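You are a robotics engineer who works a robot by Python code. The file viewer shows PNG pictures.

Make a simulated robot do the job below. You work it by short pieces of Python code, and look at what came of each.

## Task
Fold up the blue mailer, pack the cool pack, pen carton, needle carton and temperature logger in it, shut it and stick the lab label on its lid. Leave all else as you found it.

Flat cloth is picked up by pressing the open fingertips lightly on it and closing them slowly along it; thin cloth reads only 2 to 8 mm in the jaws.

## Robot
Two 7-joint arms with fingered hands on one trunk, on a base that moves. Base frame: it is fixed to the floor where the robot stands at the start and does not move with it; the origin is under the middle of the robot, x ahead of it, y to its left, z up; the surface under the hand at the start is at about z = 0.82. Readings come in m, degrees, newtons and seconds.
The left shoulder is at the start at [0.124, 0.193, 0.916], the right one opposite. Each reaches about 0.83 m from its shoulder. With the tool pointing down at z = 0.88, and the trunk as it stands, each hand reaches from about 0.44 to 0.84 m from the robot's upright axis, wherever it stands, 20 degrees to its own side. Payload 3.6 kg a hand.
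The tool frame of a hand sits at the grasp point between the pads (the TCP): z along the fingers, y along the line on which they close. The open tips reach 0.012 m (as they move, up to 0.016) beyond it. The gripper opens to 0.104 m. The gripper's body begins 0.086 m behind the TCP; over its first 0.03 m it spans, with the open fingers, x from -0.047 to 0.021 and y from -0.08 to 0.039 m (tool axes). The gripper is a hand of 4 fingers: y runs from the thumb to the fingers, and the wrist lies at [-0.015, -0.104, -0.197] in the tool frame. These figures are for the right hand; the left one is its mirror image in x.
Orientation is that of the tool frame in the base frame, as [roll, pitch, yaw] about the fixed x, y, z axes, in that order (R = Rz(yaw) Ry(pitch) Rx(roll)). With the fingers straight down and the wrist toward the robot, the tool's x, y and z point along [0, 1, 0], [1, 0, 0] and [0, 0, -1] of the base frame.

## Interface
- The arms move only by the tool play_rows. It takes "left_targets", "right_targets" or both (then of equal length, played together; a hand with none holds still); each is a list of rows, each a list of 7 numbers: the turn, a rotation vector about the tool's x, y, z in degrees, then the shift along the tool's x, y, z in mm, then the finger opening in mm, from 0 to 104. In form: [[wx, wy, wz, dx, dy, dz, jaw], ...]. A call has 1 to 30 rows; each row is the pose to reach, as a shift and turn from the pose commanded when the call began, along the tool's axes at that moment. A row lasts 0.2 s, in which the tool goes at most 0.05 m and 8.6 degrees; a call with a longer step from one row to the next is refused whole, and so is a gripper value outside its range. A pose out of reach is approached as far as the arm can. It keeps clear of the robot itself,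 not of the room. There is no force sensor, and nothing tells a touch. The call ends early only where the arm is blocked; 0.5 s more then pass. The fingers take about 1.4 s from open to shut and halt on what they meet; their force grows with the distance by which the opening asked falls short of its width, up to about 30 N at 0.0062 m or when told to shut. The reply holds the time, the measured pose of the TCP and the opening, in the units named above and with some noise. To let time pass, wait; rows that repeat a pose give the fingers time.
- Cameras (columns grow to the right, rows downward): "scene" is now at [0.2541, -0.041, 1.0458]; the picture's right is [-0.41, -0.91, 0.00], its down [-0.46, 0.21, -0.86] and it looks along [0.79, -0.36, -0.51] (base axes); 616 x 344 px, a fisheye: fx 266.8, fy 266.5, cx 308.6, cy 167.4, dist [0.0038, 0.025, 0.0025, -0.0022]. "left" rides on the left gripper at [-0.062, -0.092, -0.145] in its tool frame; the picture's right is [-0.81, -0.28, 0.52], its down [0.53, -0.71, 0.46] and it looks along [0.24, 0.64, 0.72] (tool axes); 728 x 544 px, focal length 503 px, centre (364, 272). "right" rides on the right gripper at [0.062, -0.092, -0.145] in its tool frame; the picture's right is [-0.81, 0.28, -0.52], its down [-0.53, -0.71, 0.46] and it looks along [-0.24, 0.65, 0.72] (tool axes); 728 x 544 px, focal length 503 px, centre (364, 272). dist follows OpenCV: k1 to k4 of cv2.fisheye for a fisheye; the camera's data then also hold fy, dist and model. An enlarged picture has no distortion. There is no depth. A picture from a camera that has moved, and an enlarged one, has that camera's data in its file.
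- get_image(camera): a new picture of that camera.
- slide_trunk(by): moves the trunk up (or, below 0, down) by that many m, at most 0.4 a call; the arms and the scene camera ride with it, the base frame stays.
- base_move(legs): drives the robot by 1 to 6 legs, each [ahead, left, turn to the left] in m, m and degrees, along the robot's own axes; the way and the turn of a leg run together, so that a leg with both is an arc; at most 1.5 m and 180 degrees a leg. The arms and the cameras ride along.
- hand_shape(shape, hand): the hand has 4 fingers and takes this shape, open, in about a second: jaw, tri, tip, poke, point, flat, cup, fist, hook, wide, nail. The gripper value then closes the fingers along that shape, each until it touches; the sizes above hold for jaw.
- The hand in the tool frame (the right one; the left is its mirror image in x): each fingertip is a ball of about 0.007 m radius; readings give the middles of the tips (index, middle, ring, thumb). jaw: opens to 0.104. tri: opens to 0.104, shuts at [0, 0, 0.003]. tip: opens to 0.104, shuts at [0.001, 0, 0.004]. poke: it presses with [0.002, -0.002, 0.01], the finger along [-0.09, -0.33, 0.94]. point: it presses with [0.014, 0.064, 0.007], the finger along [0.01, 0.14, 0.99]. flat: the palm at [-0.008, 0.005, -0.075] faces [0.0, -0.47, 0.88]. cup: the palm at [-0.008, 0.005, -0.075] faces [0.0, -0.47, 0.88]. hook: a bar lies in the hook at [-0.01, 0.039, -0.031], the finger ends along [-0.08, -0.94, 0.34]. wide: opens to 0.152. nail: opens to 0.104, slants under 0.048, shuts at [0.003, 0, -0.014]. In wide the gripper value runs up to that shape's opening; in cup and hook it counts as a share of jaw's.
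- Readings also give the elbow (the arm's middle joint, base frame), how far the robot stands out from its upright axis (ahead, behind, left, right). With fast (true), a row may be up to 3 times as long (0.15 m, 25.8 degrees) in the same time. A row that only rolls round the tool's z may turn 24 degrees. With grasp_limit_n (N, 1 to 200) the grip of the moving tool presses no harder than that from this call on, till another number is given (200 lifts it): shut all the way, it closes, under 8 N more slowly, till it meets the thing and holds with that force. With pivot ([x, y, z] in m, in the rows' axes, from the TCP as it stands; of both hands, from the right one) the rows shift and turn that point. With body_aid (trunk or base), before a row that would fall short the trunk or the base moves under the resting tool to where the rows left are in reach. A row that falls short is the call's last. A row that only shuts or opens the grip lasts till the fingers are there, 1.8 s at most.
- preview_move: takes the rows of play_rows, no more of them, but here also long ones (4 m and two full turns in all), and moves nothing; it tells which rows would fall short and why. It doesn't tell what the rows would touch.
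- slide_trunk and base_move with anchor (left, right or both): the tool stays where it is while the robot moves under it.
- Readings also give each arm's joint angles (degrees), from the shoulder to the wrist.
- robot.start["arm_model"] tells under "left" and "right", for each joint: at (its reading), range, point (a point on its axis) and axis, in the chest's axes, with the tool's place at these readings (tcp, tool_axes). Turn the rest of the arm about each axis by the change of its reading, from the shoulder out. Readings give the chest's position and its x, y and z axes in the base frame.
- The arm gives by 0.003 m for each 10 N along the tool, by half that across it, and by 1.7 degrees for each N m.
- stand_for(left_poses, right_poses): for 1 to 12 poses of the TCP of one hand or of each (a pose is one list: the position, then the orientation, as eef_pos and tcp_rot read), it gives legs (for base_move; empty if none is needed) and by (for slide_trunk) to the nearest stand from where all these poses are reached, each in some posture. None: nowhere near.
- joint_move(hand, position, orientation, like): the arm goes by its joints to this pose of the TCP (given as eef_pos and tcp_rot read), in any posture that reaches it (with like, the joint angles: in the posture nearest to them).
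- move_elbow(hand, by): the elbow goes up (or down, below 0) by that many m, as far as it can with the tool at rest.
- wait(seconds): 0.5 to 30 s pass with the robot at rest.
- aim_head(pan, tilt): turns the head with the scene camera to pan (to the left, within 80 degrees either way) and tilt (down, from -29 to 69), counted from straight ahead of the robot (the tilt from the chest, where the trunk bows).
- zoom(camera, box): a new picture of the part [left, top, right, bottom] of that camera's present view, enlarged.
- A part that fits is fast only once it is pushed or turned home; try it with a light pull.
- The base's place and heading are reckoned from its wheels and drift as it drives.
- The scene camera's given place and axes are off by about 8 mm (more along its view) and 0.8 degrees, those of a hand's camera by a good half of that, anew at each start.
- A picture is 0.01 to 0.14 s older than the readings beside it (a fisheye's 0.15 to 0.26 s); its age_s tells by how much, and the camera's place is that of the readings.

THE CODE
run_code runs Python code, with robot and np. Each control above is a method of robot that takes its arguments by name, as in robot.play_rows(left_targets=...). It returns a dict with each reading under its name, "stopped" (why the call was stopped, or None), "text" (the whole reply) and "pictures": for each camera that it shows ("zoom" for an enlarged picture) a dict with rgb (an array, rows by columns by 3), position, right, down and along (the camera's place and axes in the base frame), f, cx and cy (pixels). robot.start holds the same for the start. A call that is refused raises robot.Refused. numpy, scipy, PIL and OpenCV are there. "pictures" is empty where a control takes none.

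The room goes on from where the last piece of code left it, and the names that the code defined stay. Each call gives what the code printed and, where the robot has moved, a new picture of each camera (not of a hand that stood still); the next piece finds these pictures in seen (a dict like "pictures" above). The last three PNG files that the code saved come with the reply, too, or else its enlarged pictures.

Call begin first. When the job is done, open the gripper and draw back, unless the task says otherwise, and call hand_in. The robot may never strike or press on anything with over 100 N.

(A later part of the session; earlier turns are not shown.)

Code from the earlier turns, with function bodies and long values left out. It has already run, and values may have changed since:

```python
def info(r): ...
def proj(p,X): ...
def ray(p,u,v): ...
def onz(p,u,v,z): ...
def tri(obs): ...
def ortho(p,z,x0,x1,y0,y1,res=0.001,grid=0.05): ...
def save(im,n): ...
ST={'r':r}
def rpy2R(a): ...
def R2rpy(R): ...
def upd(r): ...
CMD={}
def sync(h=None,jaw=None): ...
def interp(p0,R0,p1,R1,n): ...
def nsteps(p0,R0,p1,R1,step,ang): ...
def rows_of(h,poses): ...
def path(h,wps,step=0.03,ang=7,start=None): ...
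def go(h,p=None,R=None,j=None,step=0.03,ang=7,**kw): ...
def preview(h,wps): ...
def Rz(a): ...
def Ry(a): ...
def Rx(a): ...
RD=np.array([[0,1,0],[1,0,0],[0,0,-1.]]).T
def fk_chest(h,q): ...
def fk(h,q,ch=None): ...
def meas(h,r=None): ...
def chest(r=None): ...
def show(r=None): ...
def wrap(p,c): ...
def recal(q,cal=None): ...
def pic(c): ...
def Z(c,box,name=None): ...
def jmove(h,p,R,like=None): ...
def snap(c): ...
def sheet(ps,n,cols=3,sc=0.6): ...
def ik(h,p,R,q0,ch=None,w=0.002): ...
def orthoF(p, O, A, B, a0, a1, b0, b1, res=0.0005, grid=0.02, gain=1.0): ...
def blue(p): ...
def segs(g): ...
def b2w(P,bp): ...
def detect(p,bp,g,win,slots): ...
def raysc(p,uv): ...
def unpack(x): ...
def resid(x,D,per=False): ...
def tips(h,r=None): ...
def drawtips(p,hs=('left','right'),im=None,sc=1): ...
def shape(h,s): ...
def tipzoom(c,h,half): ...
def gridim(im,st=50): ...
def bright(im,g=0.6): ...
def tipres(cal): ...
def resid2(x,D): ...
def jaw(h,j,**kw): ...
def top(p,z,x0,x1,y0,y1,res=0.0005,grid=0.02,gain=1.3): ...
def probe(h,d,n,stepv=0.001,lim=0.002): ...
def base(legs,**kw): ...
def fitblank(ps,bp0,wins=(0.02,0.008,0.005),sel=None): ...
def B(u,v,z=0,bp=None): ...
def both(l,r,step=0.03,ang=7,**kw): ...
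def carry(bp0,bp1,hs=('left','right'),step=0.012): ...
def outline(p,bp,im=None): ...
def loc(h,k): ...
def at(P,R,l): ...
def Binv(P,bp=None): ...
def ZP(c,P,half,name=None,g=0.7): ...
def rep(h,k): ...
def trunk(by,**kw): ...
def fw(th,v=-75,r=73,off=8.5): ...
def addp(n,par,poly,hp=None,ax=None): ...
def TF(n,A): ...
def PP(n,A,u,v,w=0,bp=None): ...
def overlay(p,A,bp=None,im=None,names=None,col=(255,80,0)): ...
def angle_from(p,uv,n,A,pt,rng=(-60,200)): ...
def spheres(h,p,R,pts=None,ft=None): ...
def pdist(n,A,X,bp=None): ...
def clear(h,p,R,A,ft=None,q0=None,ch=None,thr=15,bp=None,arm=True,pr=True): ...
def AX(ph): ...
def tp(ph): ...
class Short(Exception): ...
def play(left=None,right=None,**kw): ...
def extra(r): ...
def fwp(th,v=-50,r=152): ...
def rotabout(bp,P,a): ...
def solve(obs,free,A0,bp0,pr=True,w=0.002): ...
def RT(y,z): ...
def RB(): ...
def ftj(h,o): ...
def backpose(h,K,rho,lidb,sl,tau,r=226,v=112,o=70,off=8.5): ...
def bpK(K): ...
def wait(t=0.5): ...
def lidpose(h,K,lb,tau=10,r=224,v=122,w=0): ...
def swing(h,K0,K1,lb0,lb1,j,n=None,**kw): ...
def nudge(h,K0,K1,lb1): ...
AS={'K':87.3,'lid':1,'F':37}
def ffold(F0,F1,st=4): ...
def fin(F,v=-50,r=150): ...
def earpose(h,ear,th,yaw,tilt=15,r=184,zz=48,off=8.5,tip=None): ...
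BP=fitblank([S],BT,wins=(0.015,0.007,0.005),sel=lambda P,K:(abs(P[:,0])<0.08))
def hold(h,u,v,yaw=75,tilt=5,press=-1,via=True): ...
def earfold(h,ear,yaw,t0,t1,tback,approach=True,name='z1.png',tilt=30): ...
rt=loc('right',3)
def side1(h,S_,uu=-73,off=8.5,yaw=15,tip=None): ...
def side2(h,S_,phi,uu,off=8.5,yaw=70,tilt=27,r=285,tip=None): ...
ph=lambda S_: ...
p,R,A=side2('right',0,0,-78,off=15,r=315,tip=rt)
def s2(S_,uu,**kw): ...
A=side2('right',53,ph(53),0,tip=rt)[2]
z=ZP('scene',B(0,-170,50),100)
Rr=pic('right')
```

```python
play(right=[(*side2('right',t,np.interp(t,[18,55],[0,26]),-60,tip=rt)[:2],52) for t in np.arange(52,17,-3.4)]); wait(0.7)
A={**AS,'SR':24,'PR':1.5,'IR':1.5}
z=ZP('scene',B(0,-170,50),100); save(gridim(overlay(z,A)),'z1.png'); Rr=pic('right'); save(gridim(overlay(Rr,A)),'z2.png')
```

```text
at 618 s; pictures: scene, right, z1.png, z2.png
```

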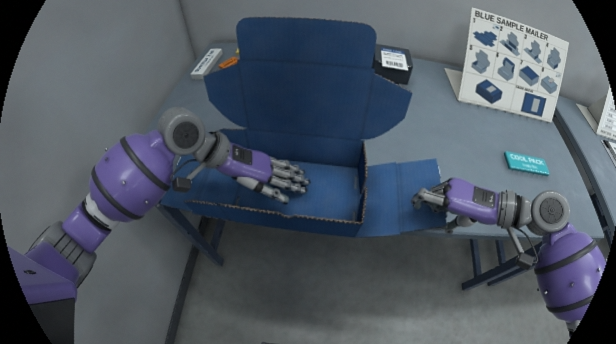

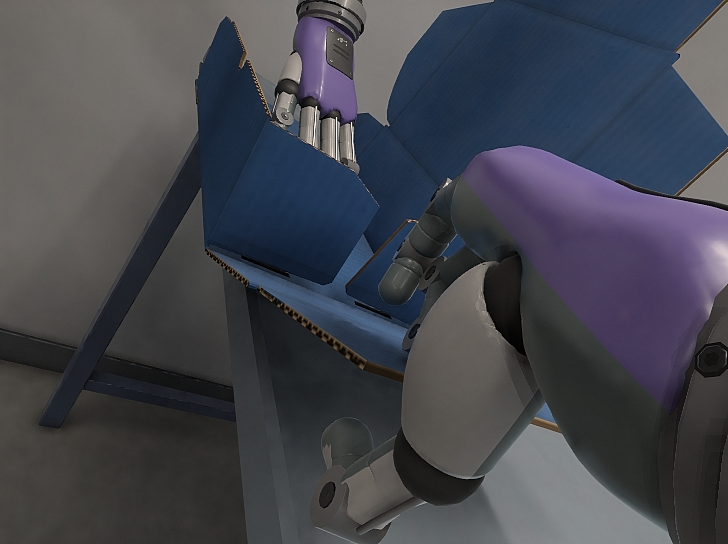

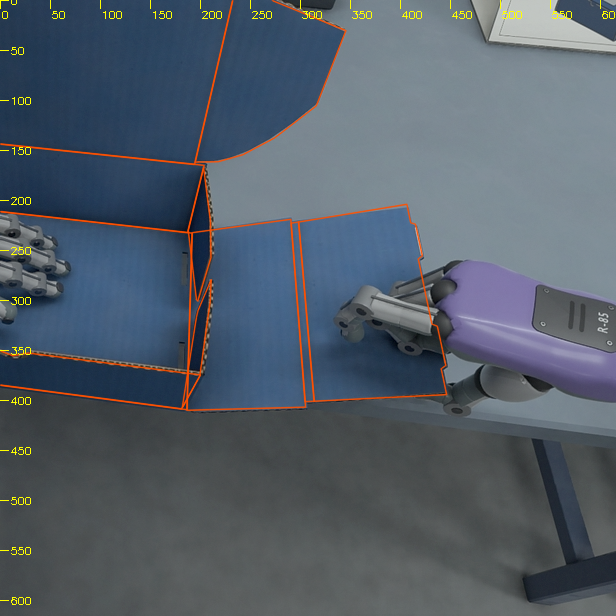

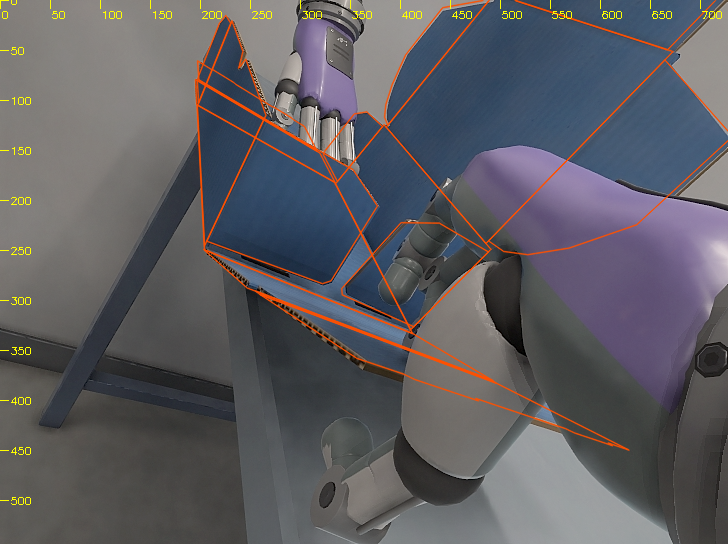

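```python
go('right',*side2('right',19,0,-60,r=294,tip=rt)[:2])
go('right',*side2('right',19,0,12,r=294,yaw=88,tip=rt)[:2],step=0.02)
go('right',*side2('right',21,0,12,r=285,yaw=88,tip=rt)[:2],step=0.01)
def s3(S_,phi,tilt=25): return (*side2('right',S_,phi,12,yaw=88,tilt=tilt,tip=rt)[:2],52)
play(right=[s3(t,np.interp(t,[23,55],[2,26])) for t in np.arange(23,90.1,3.35)]); wait(0.7); rep('right',3); rep('left',1)
A={**AS,'SR':89,'PR':13,'IR':13,'eKR':89,'eFR':89}
z=ZP('scene',B(0,-130,70),100); save(gridim(overlay(z,A)),'z1.png'); Rr=pic('right'); save(gridim(overlay(Rr,A)),'z2.png'); L=pic('left'); save(gridim(overlay(L,A)),'z3.png')
```

```text
tip [  10.9 -105.2  159.6] err [ 0.5 -3.8  3.2] [ 0.0021 -0.0341 -0.0122]
tip [ 26.6 -16.7   8.5] err [ 1.  -2.1  4.7] [ 0.0112  0.1059 -0.02  ]
at 626 s; pictures: scene, right, z1.png, z2.png, z3.png
```

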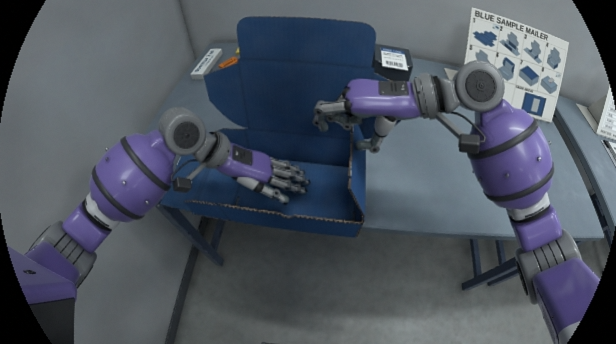

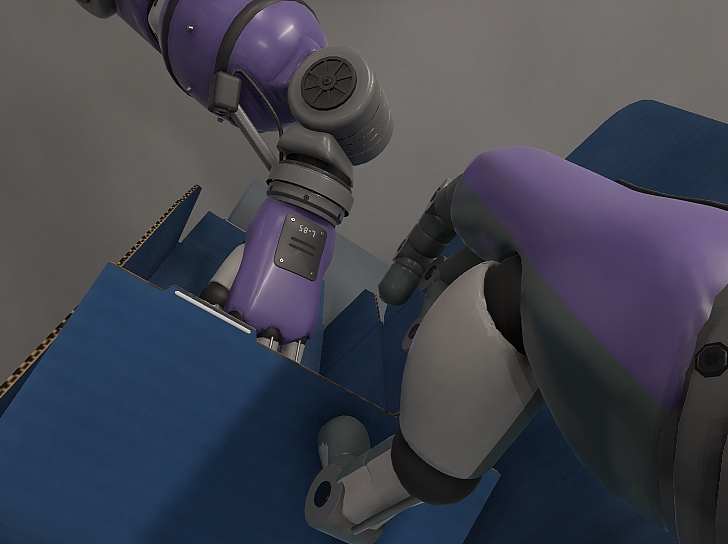

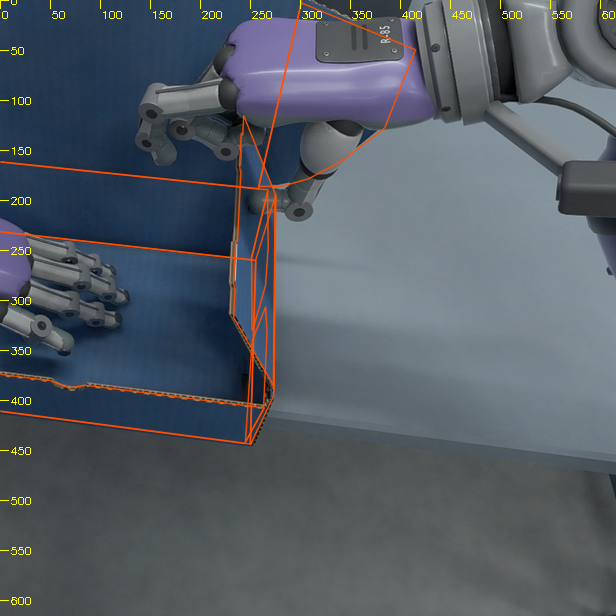

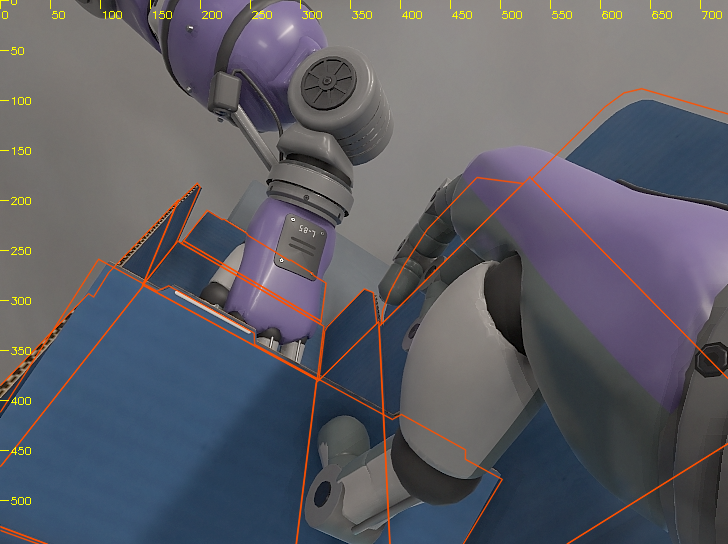

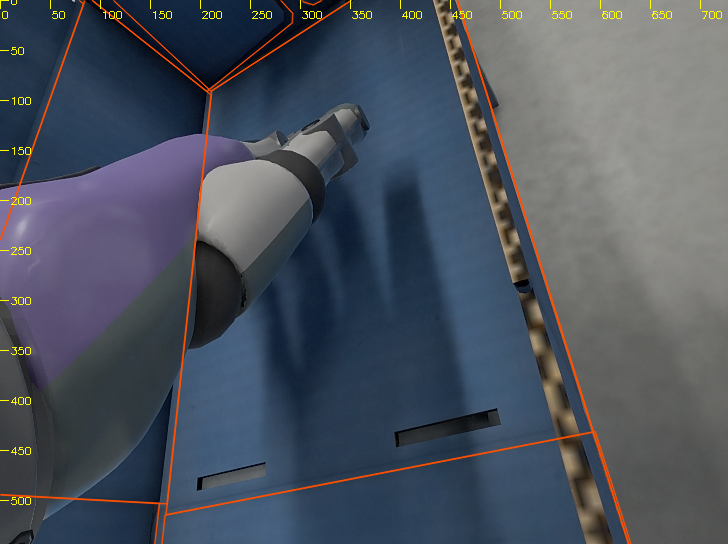

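```python
play(right=[s3(90,f,tilt=np.interp(f,[26,90],[25,5])) for f in np.arange(29,86,3.5)]); wait(0.7); rep('right',3); rep('left',1)
A={**AS,'SR':90,'PR':42,'IR':42,'eKR':90,'eFR':90}
z=ZP('scene',B(0,-100,70),85); save(gridim(overlay(z,A)),'z1.png'); Rr=pic('right'); save(gridim(overlay(Rr,A)),'z2.png'); save(bright(z['rgb']),'z3.png')
```

```text
tip [ 12.  -55.7 108.3] err [ 1.9 -2.3  5. ] [ 0.0024 -0.034  -0.0118]
tip [ 26.5 -17.5   7.7] err [ 1.1 -2.1  5.2] [ 0.0108  0.1068 -0.0185]
at 631 s; pictures: scene, right, z1.png, z2.png, z3.png
```

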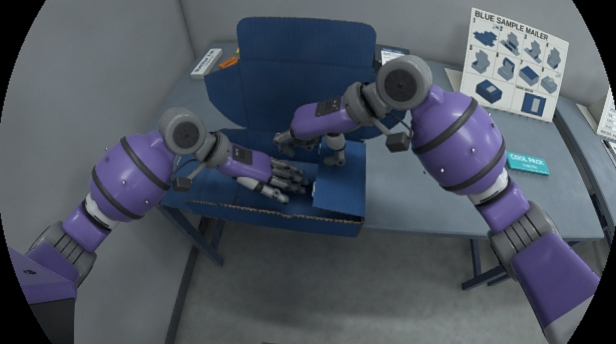

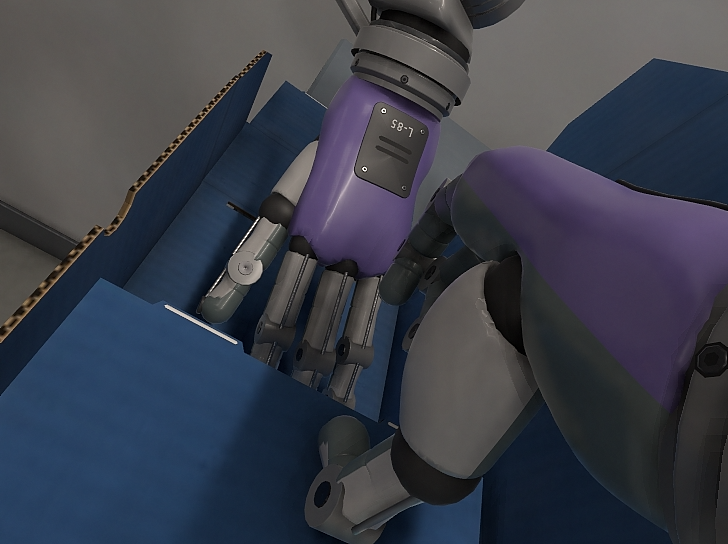

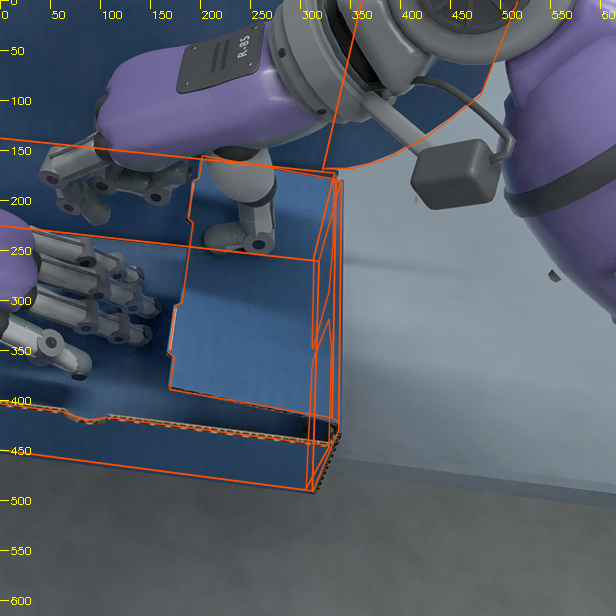

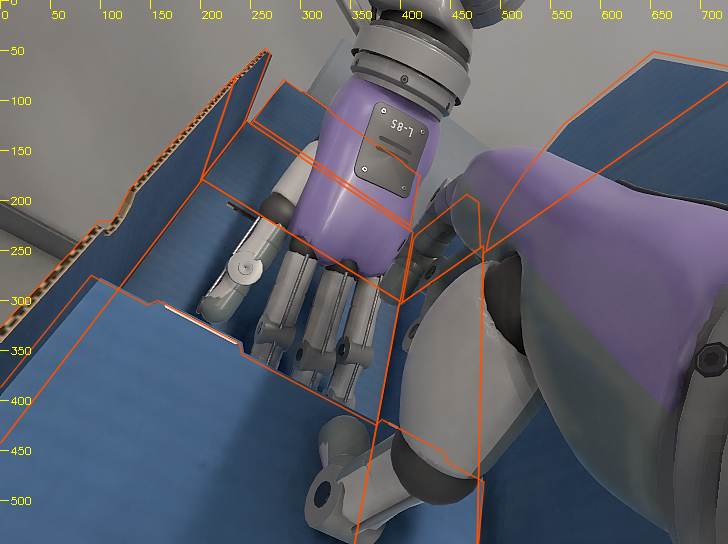

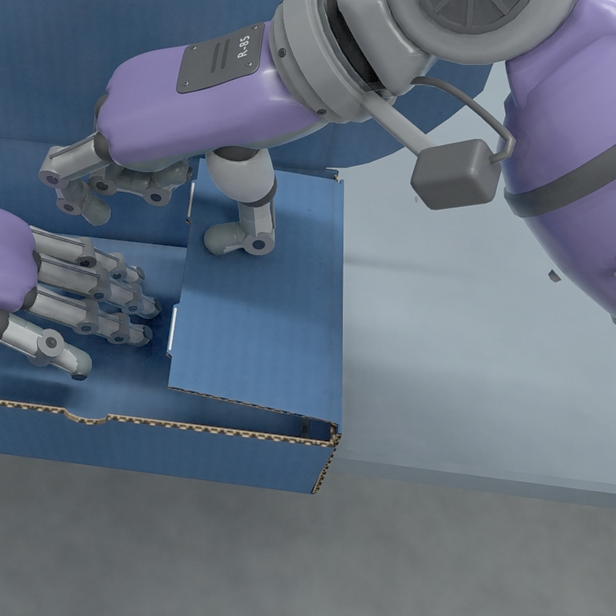

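```python
play(right=[s3(90-42*t,84-66*t,tilt=5+20*t) for t in np.linspace(0,1,22)[1:]])
go('right',CMD['right'][0]+[0,-0.02,0.0],step=0.015); go('right',CMD['right'][0]+[0,-0.08,0.07],step=0.02); wait(0.7)
A={**AS,'SR':58,'PR':14,'IR':14}
z=ZP('scene',B(0,-130,70),85); save(gridim(overlay(z,A)),'z1.png'); Rr=pic('right'); save(gridim(overlay(Rr,A)),'z2.png')
```

```text
at 639 s; pictures: scene, right, z1.png, z2.png
```

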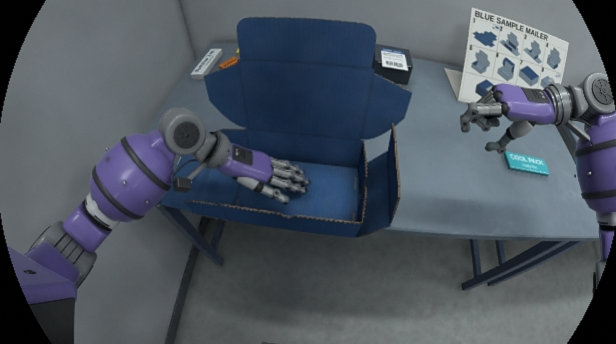

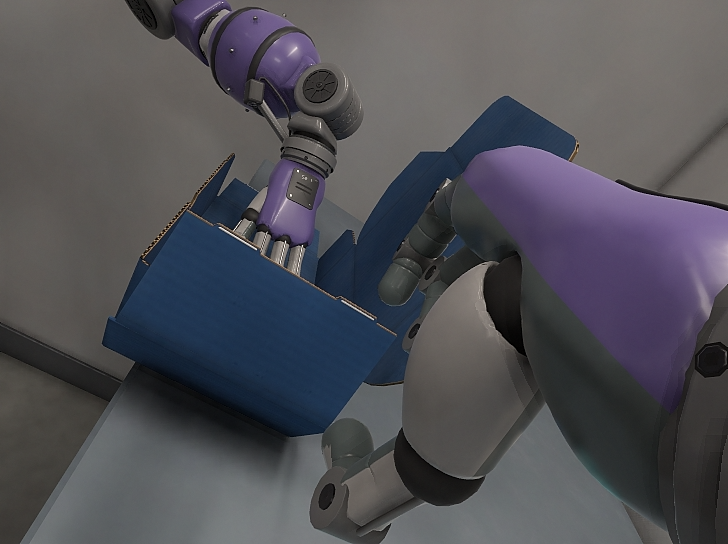

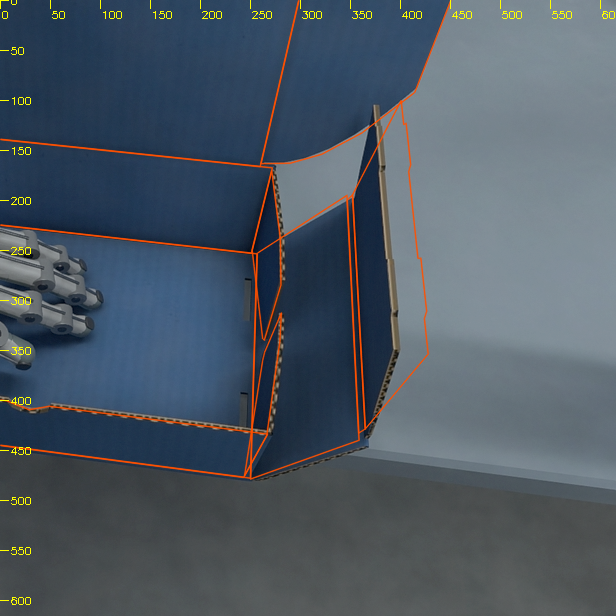

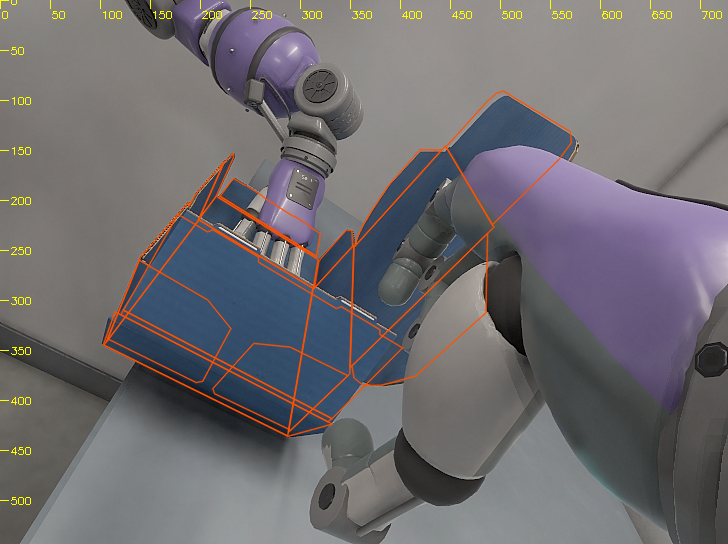

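```python
shape('right','jaw'); jaw('right',66,grasp_limit_n=200); wait(0.6); print(ST['r']['right_fingertips'])
def roll(h,S_,phi,gap=None,off=8.5,d=59,uu=0,thumb_s=135.5):
    s=1 if h=='left' else -1; c_='L' if s>0 else 'R'; A={**AS,'S'+c_:S_,'P'+c_:phi/2,'I'+c_:phi/2,'eK'+c_:90,'eF'+c_:90}
    t=np.interp(phi,[90,165],[25,5]); R=RB()@Rz(-s*90)@Ry(-t)@RD
    P=PP('I'+c_,A,uu,s*(216+d),-off); sf=s*Binv(P)[1]
    g=min(66,(thumb_s-sf)/np.cos(np.radians(t))-14.5) if phi>100 else 66
    if gap is not None: g=gap
    return at(P,R,ftj(h,g)[1]),R,float(g),A
for S_,f in ((54,45),(72,56),(90,67),(90,90),(90,115),(90,140),(90,160),(90,178)):
    p,R,g,A=roll('right',S_,f); T=ftj('right',g)@R.T+p; print(S_,f,round(g),Binv(T[[1,3]]).round(0).tolist(),end=' '); clear('right',p,R,A,ftj('right',g),thr=4)
p,R,g,A=roll('right',54,45,off=25)
print(preview('right',[(p+[0,-0.03,0.02],R),(p,R)]+[roll('right',a,b)[:2] for a,b in ((72,56),(90,67),(90,90),(90,140),(90,178))]))
```

```text
[[0.0056, 0.0397, 0.004], [-0.0108, 0.0397, 0.0034], [-0.0272, 0.0404, 0.0], [0.0, -0.0417, 0.0028]]
54 45 66 [[0.0, -176.0, 135.0], [-11.0, -249.0, 102.0]] ('q', [48, 47, -17, 105, 108, -78, -62], 'e 0 0.0', 'elb', [0.09, -0.48, 1.0]) {'f0/IR': 0, 'f1/IR': 0, 'f2/IR': 1}
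72 56 66 [[0.0, -121.0, 139.0], [-11.0, -195.0, 106.0]] ('q', [51, 42, -23, 108, 101, -75, -55], 'e 0 0.0', 'elb', [0.11, -0.46, 0.99]) {'f0/IR': 0, 'f1/IR': 0, 'f2/IR': 3}
90 67 66 [[-0.0, -72.0, 121.0], [-11.0, -145.0, 88.0]] ('q', [52, 35, -28, 108, 94, -72, -52], 'e 0 0.0', 'elb', [0.13, -0.43, 0.97]) {'f0/IR': 0, 'f1/IR': 0}
90 90 66 [[0.0, -63.0, 98.0], [-11.0, -136.0, 65.0]] ('q', [51, 34, -29, 106, 92, -70, -54], 'e 0 0.0', 'elb', [0.12, -0.42, 0.96]) {'th/SR': 2, 'f0/IR': 0, 'f1/IR': 0}
90 115 61 [[0.0, -64.0, 71.0], [-11.0, -136.0, 49.0]] ('q', [52, 33, -32, 106, 86, -72, -51], 'e 0 0.0', 'elb', [0.13, -0.42, 0.96]) {'th/SR': 1, 'f0/IR': 0, 'f1/IR': 0, 'f2/IR': 4}
90 140 46 [[0.0, -76.0, 48.0], [-11.0, -136.0, 37.0]] ('q', [54, 32, -35, 106, 80, -75, -48], 'e 0 0.0', 'elb', [0.13, -0.42, 0.97]) {'th/SR': 1, 'f0/IR': 0, 'f1/IR': 0, 'f2/IR': 3}
90 160 29 [[0.0, -92.0, 34.0], [-11.0, -136.0, 30.0]] ('q', [55, 32, -37, 106, 75, -77, -45], 'e 0 0.0', 'elb', [0.14, -0.41, 0.97]) {'th/SR': 1, 'f0/IR': 0, 'f1/IR': 0, 'f2/IR': 2}
90 178 12 [[-0.0, -109.0, 27.0], [-11.0, -136.0, 26.0]] ('q', [55, 33, -37, 106, 75, -78, -46], 'e 0 0.0', 'elb', [0.14, -0.42, 0.97]) {'th/SR': 1, 'f0/IR': 0, 'f1/IR': 0, 'f2/IR': 1}
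every row is in reach
right fingertips at the last pose, as now bent (base frame): [[0.322, -0.131, 0.851], [0.339, -0.134, 0.851], [0.355, -0.136, 0.855], [0.316, -0.212, 0.845]]
at 642 s; pictures: scene, right
```

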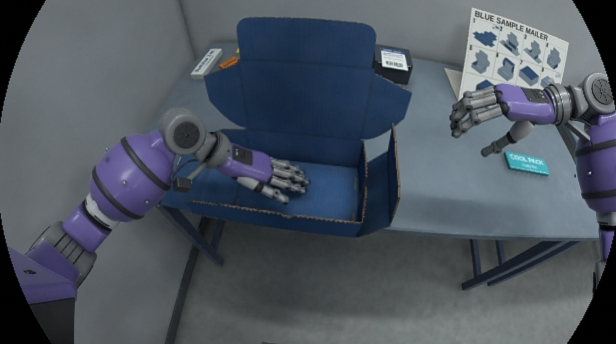

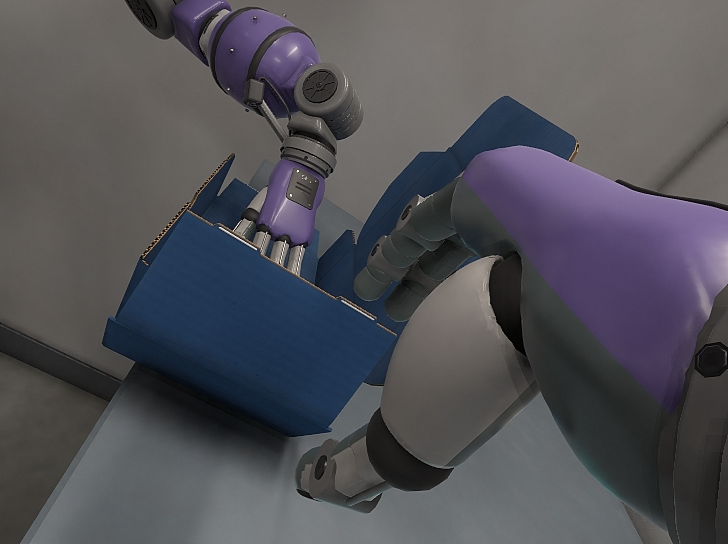

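```python
go('right',p+[0,-0.03,0.02],R); sync('right'); go('right',p,R,step=0.015)
rows=[roll('right',54+36*t,45+22*t,off=9)[:3] for t in np.linspace(0,1,14)]+[roll('right',90,f,off=9.5,gap=66)[:3] for f in np.arange(71,108.1,3.7)]
play(right=rows); wait(0.6); print(Binv(tips('right')).round(0)); rep('left',1)
A=roll('right',90,108)[3]
z=ZP('scene',B(0,-100,60),75); save(gridim(overlay(z,A)),'z1.png'); save(bright(z['rgb']),'z2.png'); L=pic('left'); save(bright(L['rgb']),'z3.png')
```

```text
[[ -15.  -63.   80.]
 [   2.  -63.   81.]
 [  18.  -64.   84.]
 [  -9. -140.   53.]]
tip [ 26.8 -14.4  10.1] err [ 1.6 -0.2  5.3] [ 0.0108  0.1055 -0.0205]
at 650 s; pictures: scene, right, z1.png, z2.png, z3.png
```

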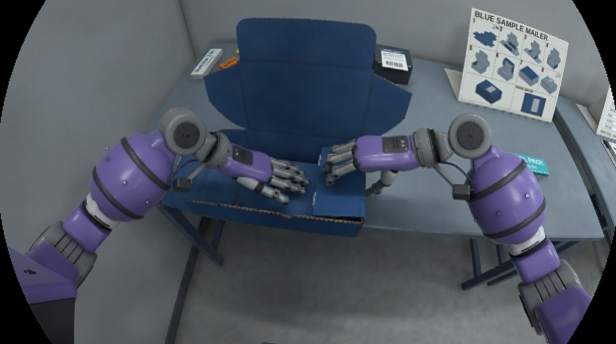

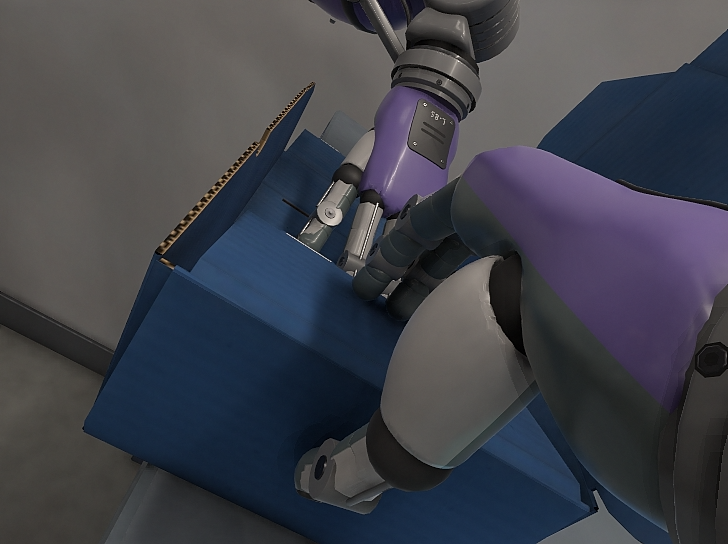

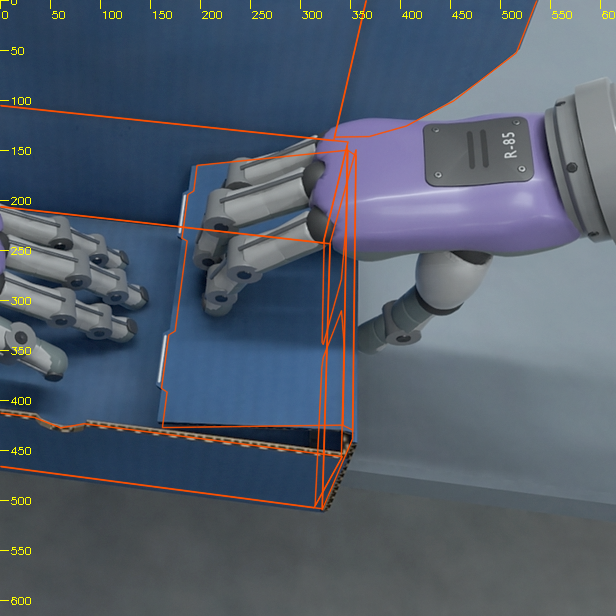

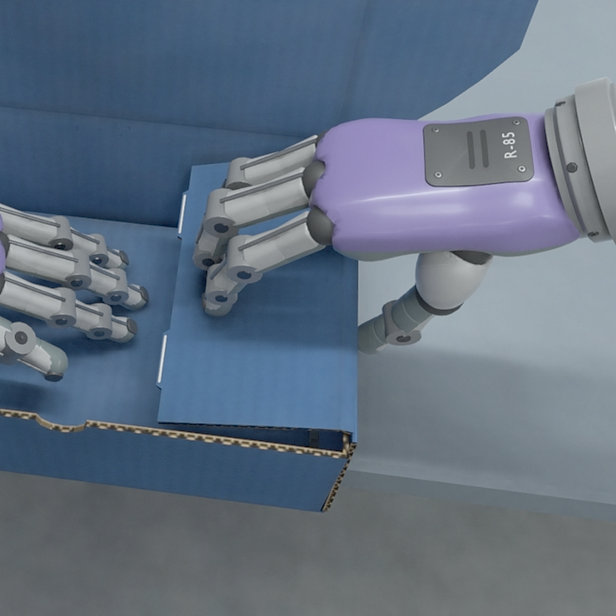

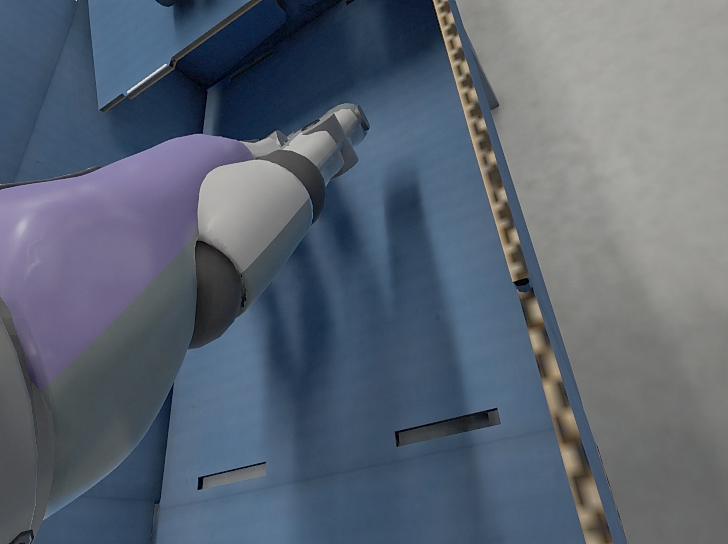

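```python
rows=[roll('right',90,f,off=9)[:3] for f in np.arange(112,160.1,4)]
print([round(r_[2],1) for r_ in rows])
play(right=rows); wait(0.6); print(Binv(tips('right')).round(0)); rep('left',1); show()
A=roll('right',90,160)[3]
z=ZP('scene',B(0,-100,50),70); save(gridim(overlay(z,A)),'z1.png'); save(bright(z['rgb']),'z2.png'); z=Z('left',[130,0,450,200]); save(bright(z['rgb'],0.5),'z3.png')
```

```text
[62.3, 60.8, 59.0, 57.0, 54.7, 52.3, 49.6, 46.7, 43.7, 40.4, 37.0, 33.5, 29.8]
[[ -14.  -94.   33.]
 [   2.  -94.   35.]
 [  18.  -94.   37.]
 [ -10. -134.   31.]]
tip [ 26.7 -15.    9.2] err [ 1.7 -0.1  5.4] [ 0.0104  0.1062 -0.0194]
left [0.3411 0.0882 0.8132] gap 0.0 flat err [ 1.7 -0.1  5.4] [-2.  -1.3  0.2] elb [0.08  0.329 0.984] q [46.6, 44.0, -31.6, 108.2, 70.2, -73.2, -41.2]
right [ 0.3436 -0.112   0.8537] gap 0.027 jaw err [ 1.2 -0.9 -0.5] [ 0.3  0.3 -0.3] elb [ 0.144 -0.42   0.975] q [57.0, 33.7, -39.8, 105.4, 77.3, -75.1, -45.0]
at 654 s; pictures: scene, right, z1.png, z2.png, z3.png
```

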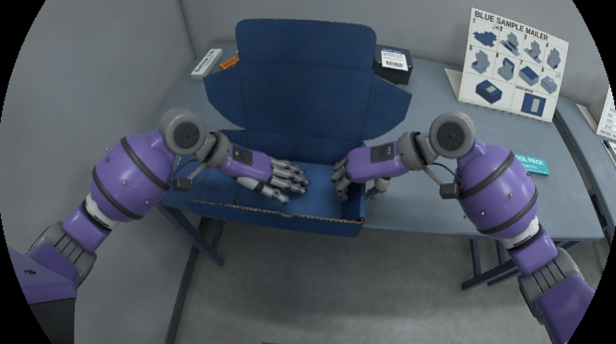

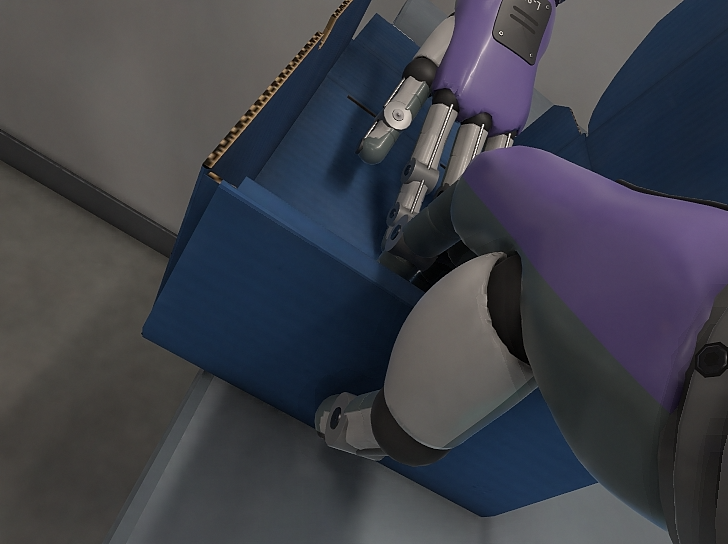

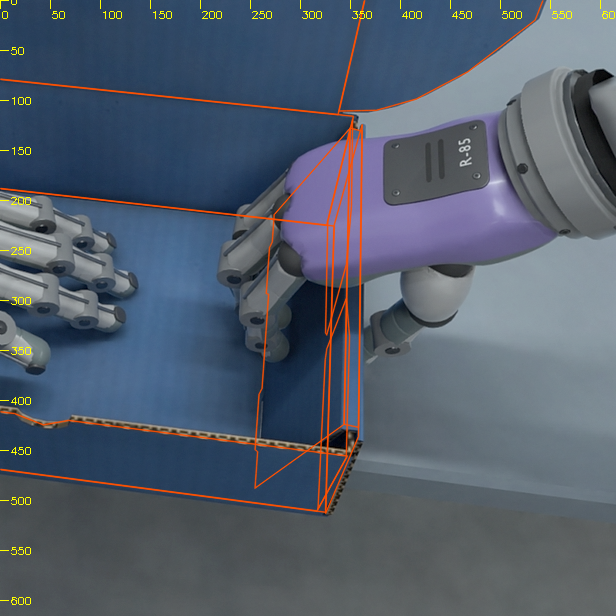

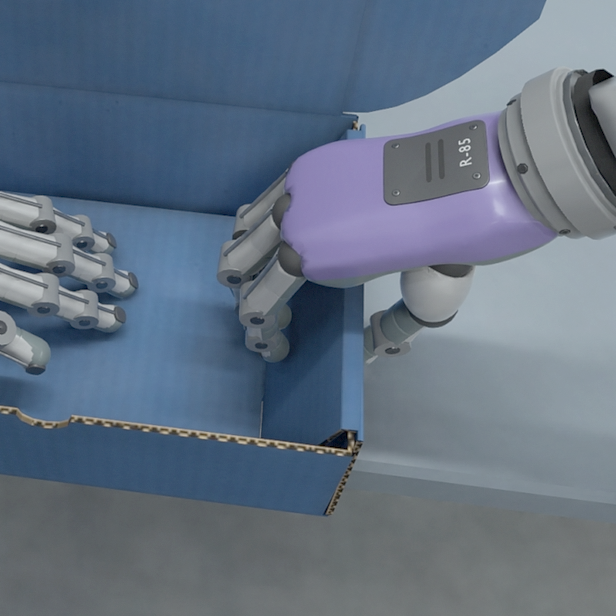

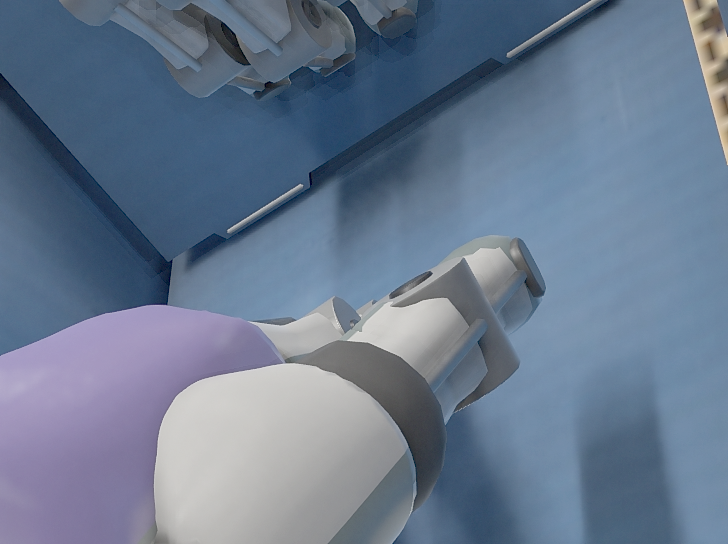

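```python
rows=[roll('right',90,f,off=8.7)[:3] for f in (164,168,172,176)]
p,R,g,A=roll('right',90,180,off=8.7); print([round(r_[2],1) for r_ in rows],g)
play(right=rows+[(p,R,g),(p,R,g)]); wait(0.6); print(Binv(tips('right')).round(1),ST['r']['right_finger_gap'])
z=Z('left',[130,0,450,200]); save(bright(z['rgb'],0.5),'z1.png')
jaw('right',0,grasp_limit_n=25); wait(0.6); print(Binv(tips('right')).round(1),ST['r']['right_finger_gap']); show()
z=ZP('scene',B(0,-100,50),70); save(bright(z['rgb']),'z2.png'); z=Z('left',[130,0,450,200]); save(bright(z['rgb'],0.5),'z3.png')
```

```text
[25.7, 21.9, 17.9, 13.9] 9.792440068549023
[[ -15.8 -112.6   27.3]
 [   0.8 -112.8   28.3]
 [  17.1 -113.1   31.6]
 [  -9.8 -133.    27.9]] 0.0145
[[ -14.8 -114.2   28.5]
 [   1.3 -112.9   29. ]
 [  17.7 -112.6   32.2]
 [ -10.2 -133.    28.2]] 0.011
left [0.3402 0.0886 0.8119] gap 0.0 flat err [0.8 0.3 4.1] [-2.  -1.4  0.2] elb [0.08  0.329 0.984] q [46.5, 44.1, -31.6, 108.2, 70.3, -73.2, -41.3]
right [ 0.3428 -0.122   0.8485] gap 0.011 jaw err [ 0.3 -1.1  0.6] [ 0.1  0.  -0.1] elb [ 0.143 -0.424  0.98 ] q [56.7, 34.8, -39.9, 105.5, 77.0, -75.5, -45.7]
at 658 s; pictures: scene, right, z1.png, z2.png, z3.png
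```

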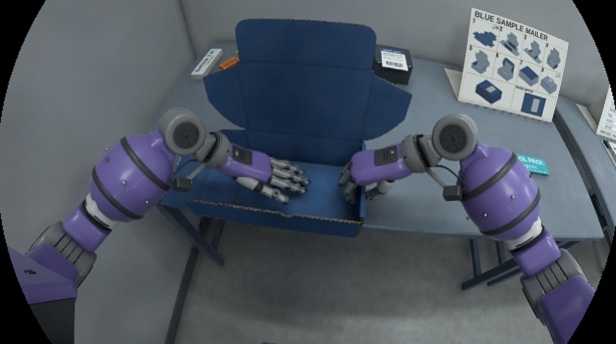

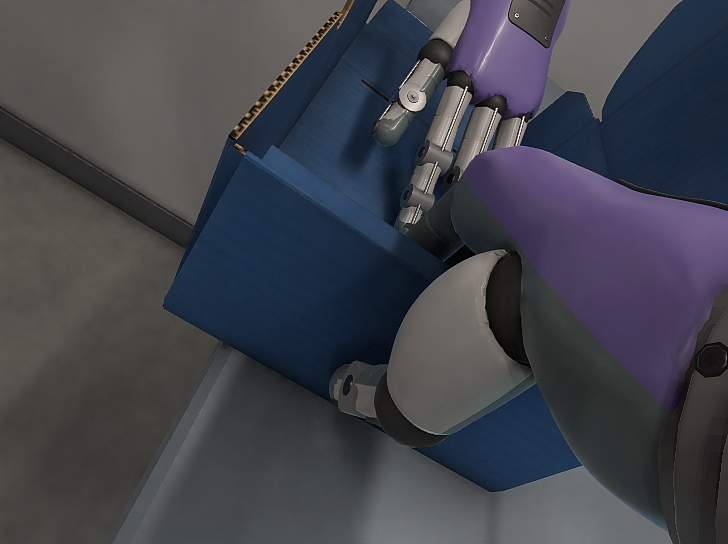

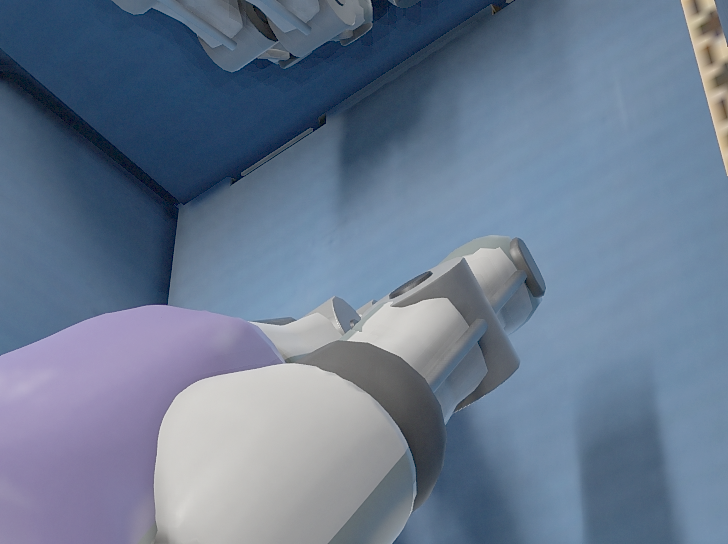

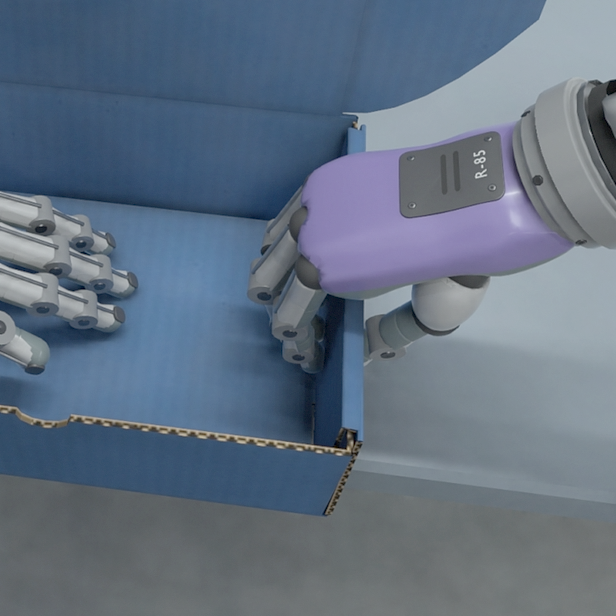

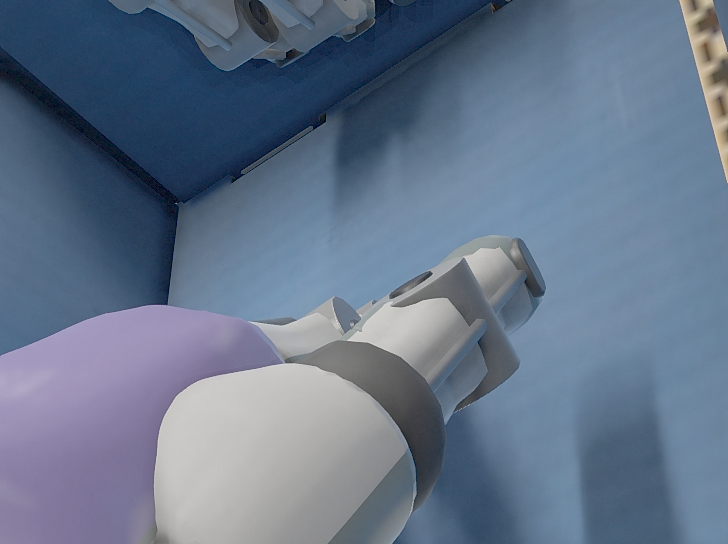

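```python
go('right',CMD['right'][0]-[0,0,0.0025],step=0.001); wait(0.6); show()
z=Z('left',[170,20,330,130]); save(bright(z['rgb'],0.5),'z1.png')
go('right',CMD['right'][0]+[0,0,0.002],step=0.001)
jaw('right',16); jaw('right',24); jaw('right',40); wait(1)
z=Z('left',[170,20,330,130]); save(bright(z['rgb'],0.5),'z2.png')
z=ZP('scene',B(0,-100,50),70); save(bright(z['rgb']),'z3.png')
```

```text
left [0.3398 0.0862 0.813 ] gap 0.0 flat err [ 0.4 -2.1  5.2] [-1.8 -1.   0.3] elb [0.08  0.329 0.984] q [46.6, 43.9, -31.8, 108.1, 70.0, -73.4, -41.1]
right [ 0.3429 -0.122   0.8481] gap 0.011 jaw err [ 0.4 -1.1  2.7] [ 0.3 -0.1 -0.1] elb [ 0.144 -0.424  0.977] q [56.7, 34.8, -39.8, 105.4, 77.0, -75.3, -45.9]
at 663 s; pictures: scene, right, z1.png, z2.png, z3.png
```

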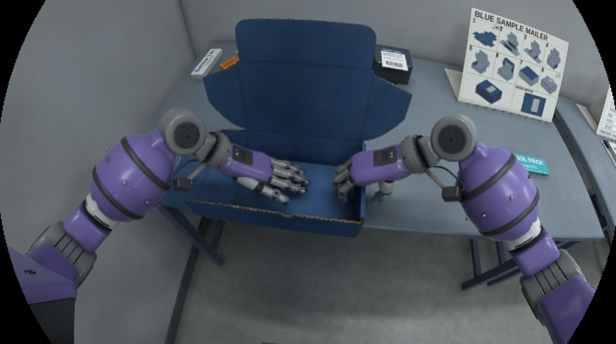

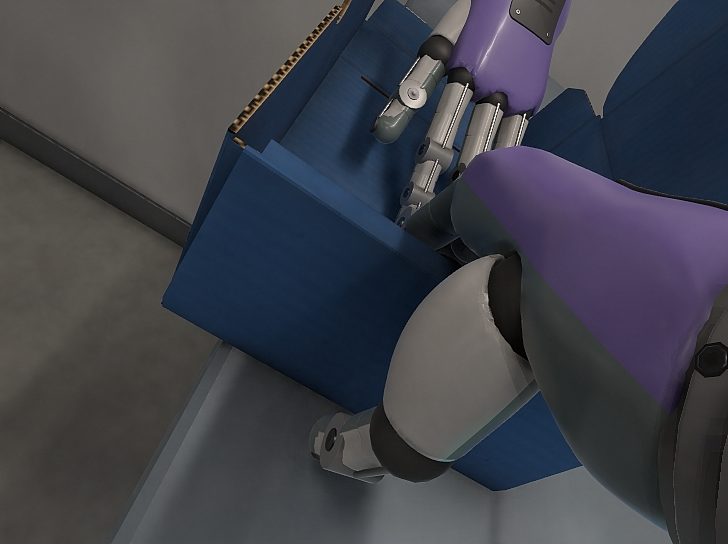

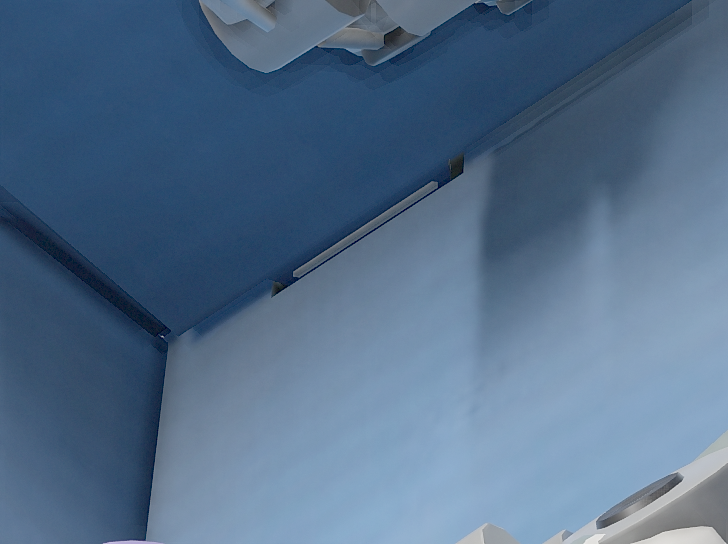

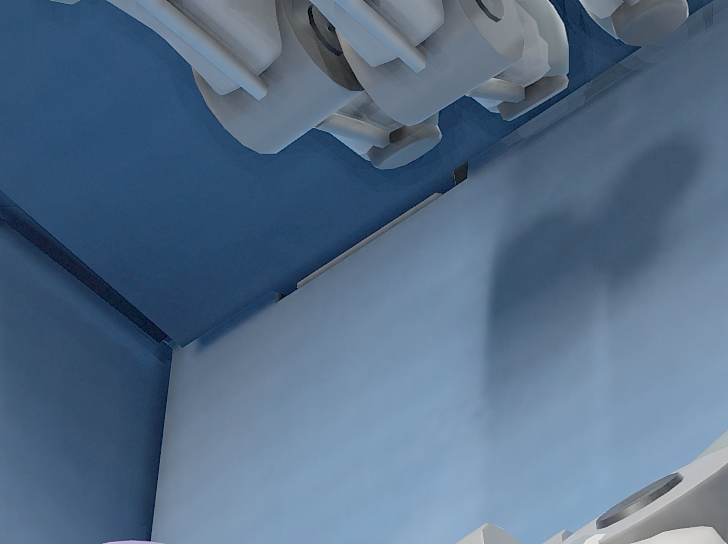

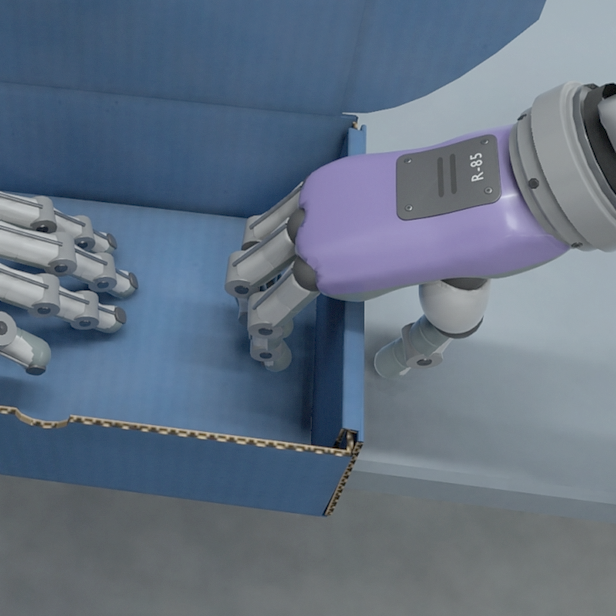

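```python
AS.update(SR=90,PR=90,IR=90,eKR=90,eFR=90)
go('left',CMD['left'][0]+[0,0,0.015],step=0.005); go('left',CMD['left'][0]+[-0.01,0.03,0.07],step=0.02); go('left',[0.33,0.25,0.99],step=0.03)
go('right',CMD['right'][0]+[0,0,0.004]); jaw('right',0,grasp_limit_n=12)
go('right',CMD['right'][0]+[0,-0.15,0.0005],step=0.01); show()
jaw('right',40); go('right',CMD['right'][0]+[0,0,0.09],step=0.02); go('right',CMD['right'][0]+[0,-0.08,0.05])
upd(robot.aim_head(pan=-8,tilt=55)); wait(0.6)
S=pic('scene'); BP=fitblank([S],BP+[0,-0.15,0,0],wins=(0.015,0.007,0.005),sel=lambda P,K:(abs(P[:,0])<0.08)&(P[:,1]>0))
z=ZP('scene',B(0,30,80),150); save(gridim(overlay(z,AS)),'z1.png')
```

```text
left [0.3295 0.2505 0.9885] gap 0.0 flat err [-0.5  0.5 -1.5] [ 0.1 -0.2  0.2] elb [0.058 0.406 1.096] q [53.2, 66.8, -11.5, 106.7, 99.5, -91.6, -48.8]
right [ 0.3422 -0.2716  0.8505] gap 0.0035 jaw err [-0.3 -0.7 -1.4] [ 0.2  0.1 -0.3] elb [ 0.089 -0.506  1.023] q [49.6, 52.7, -28.8, 101.0, 94.7, -77.1, -65.2]
fit [ 348.71 -150.79   -1.69] 14 0.25
at 683 s; pictures: scene, right, left, z1.png
```

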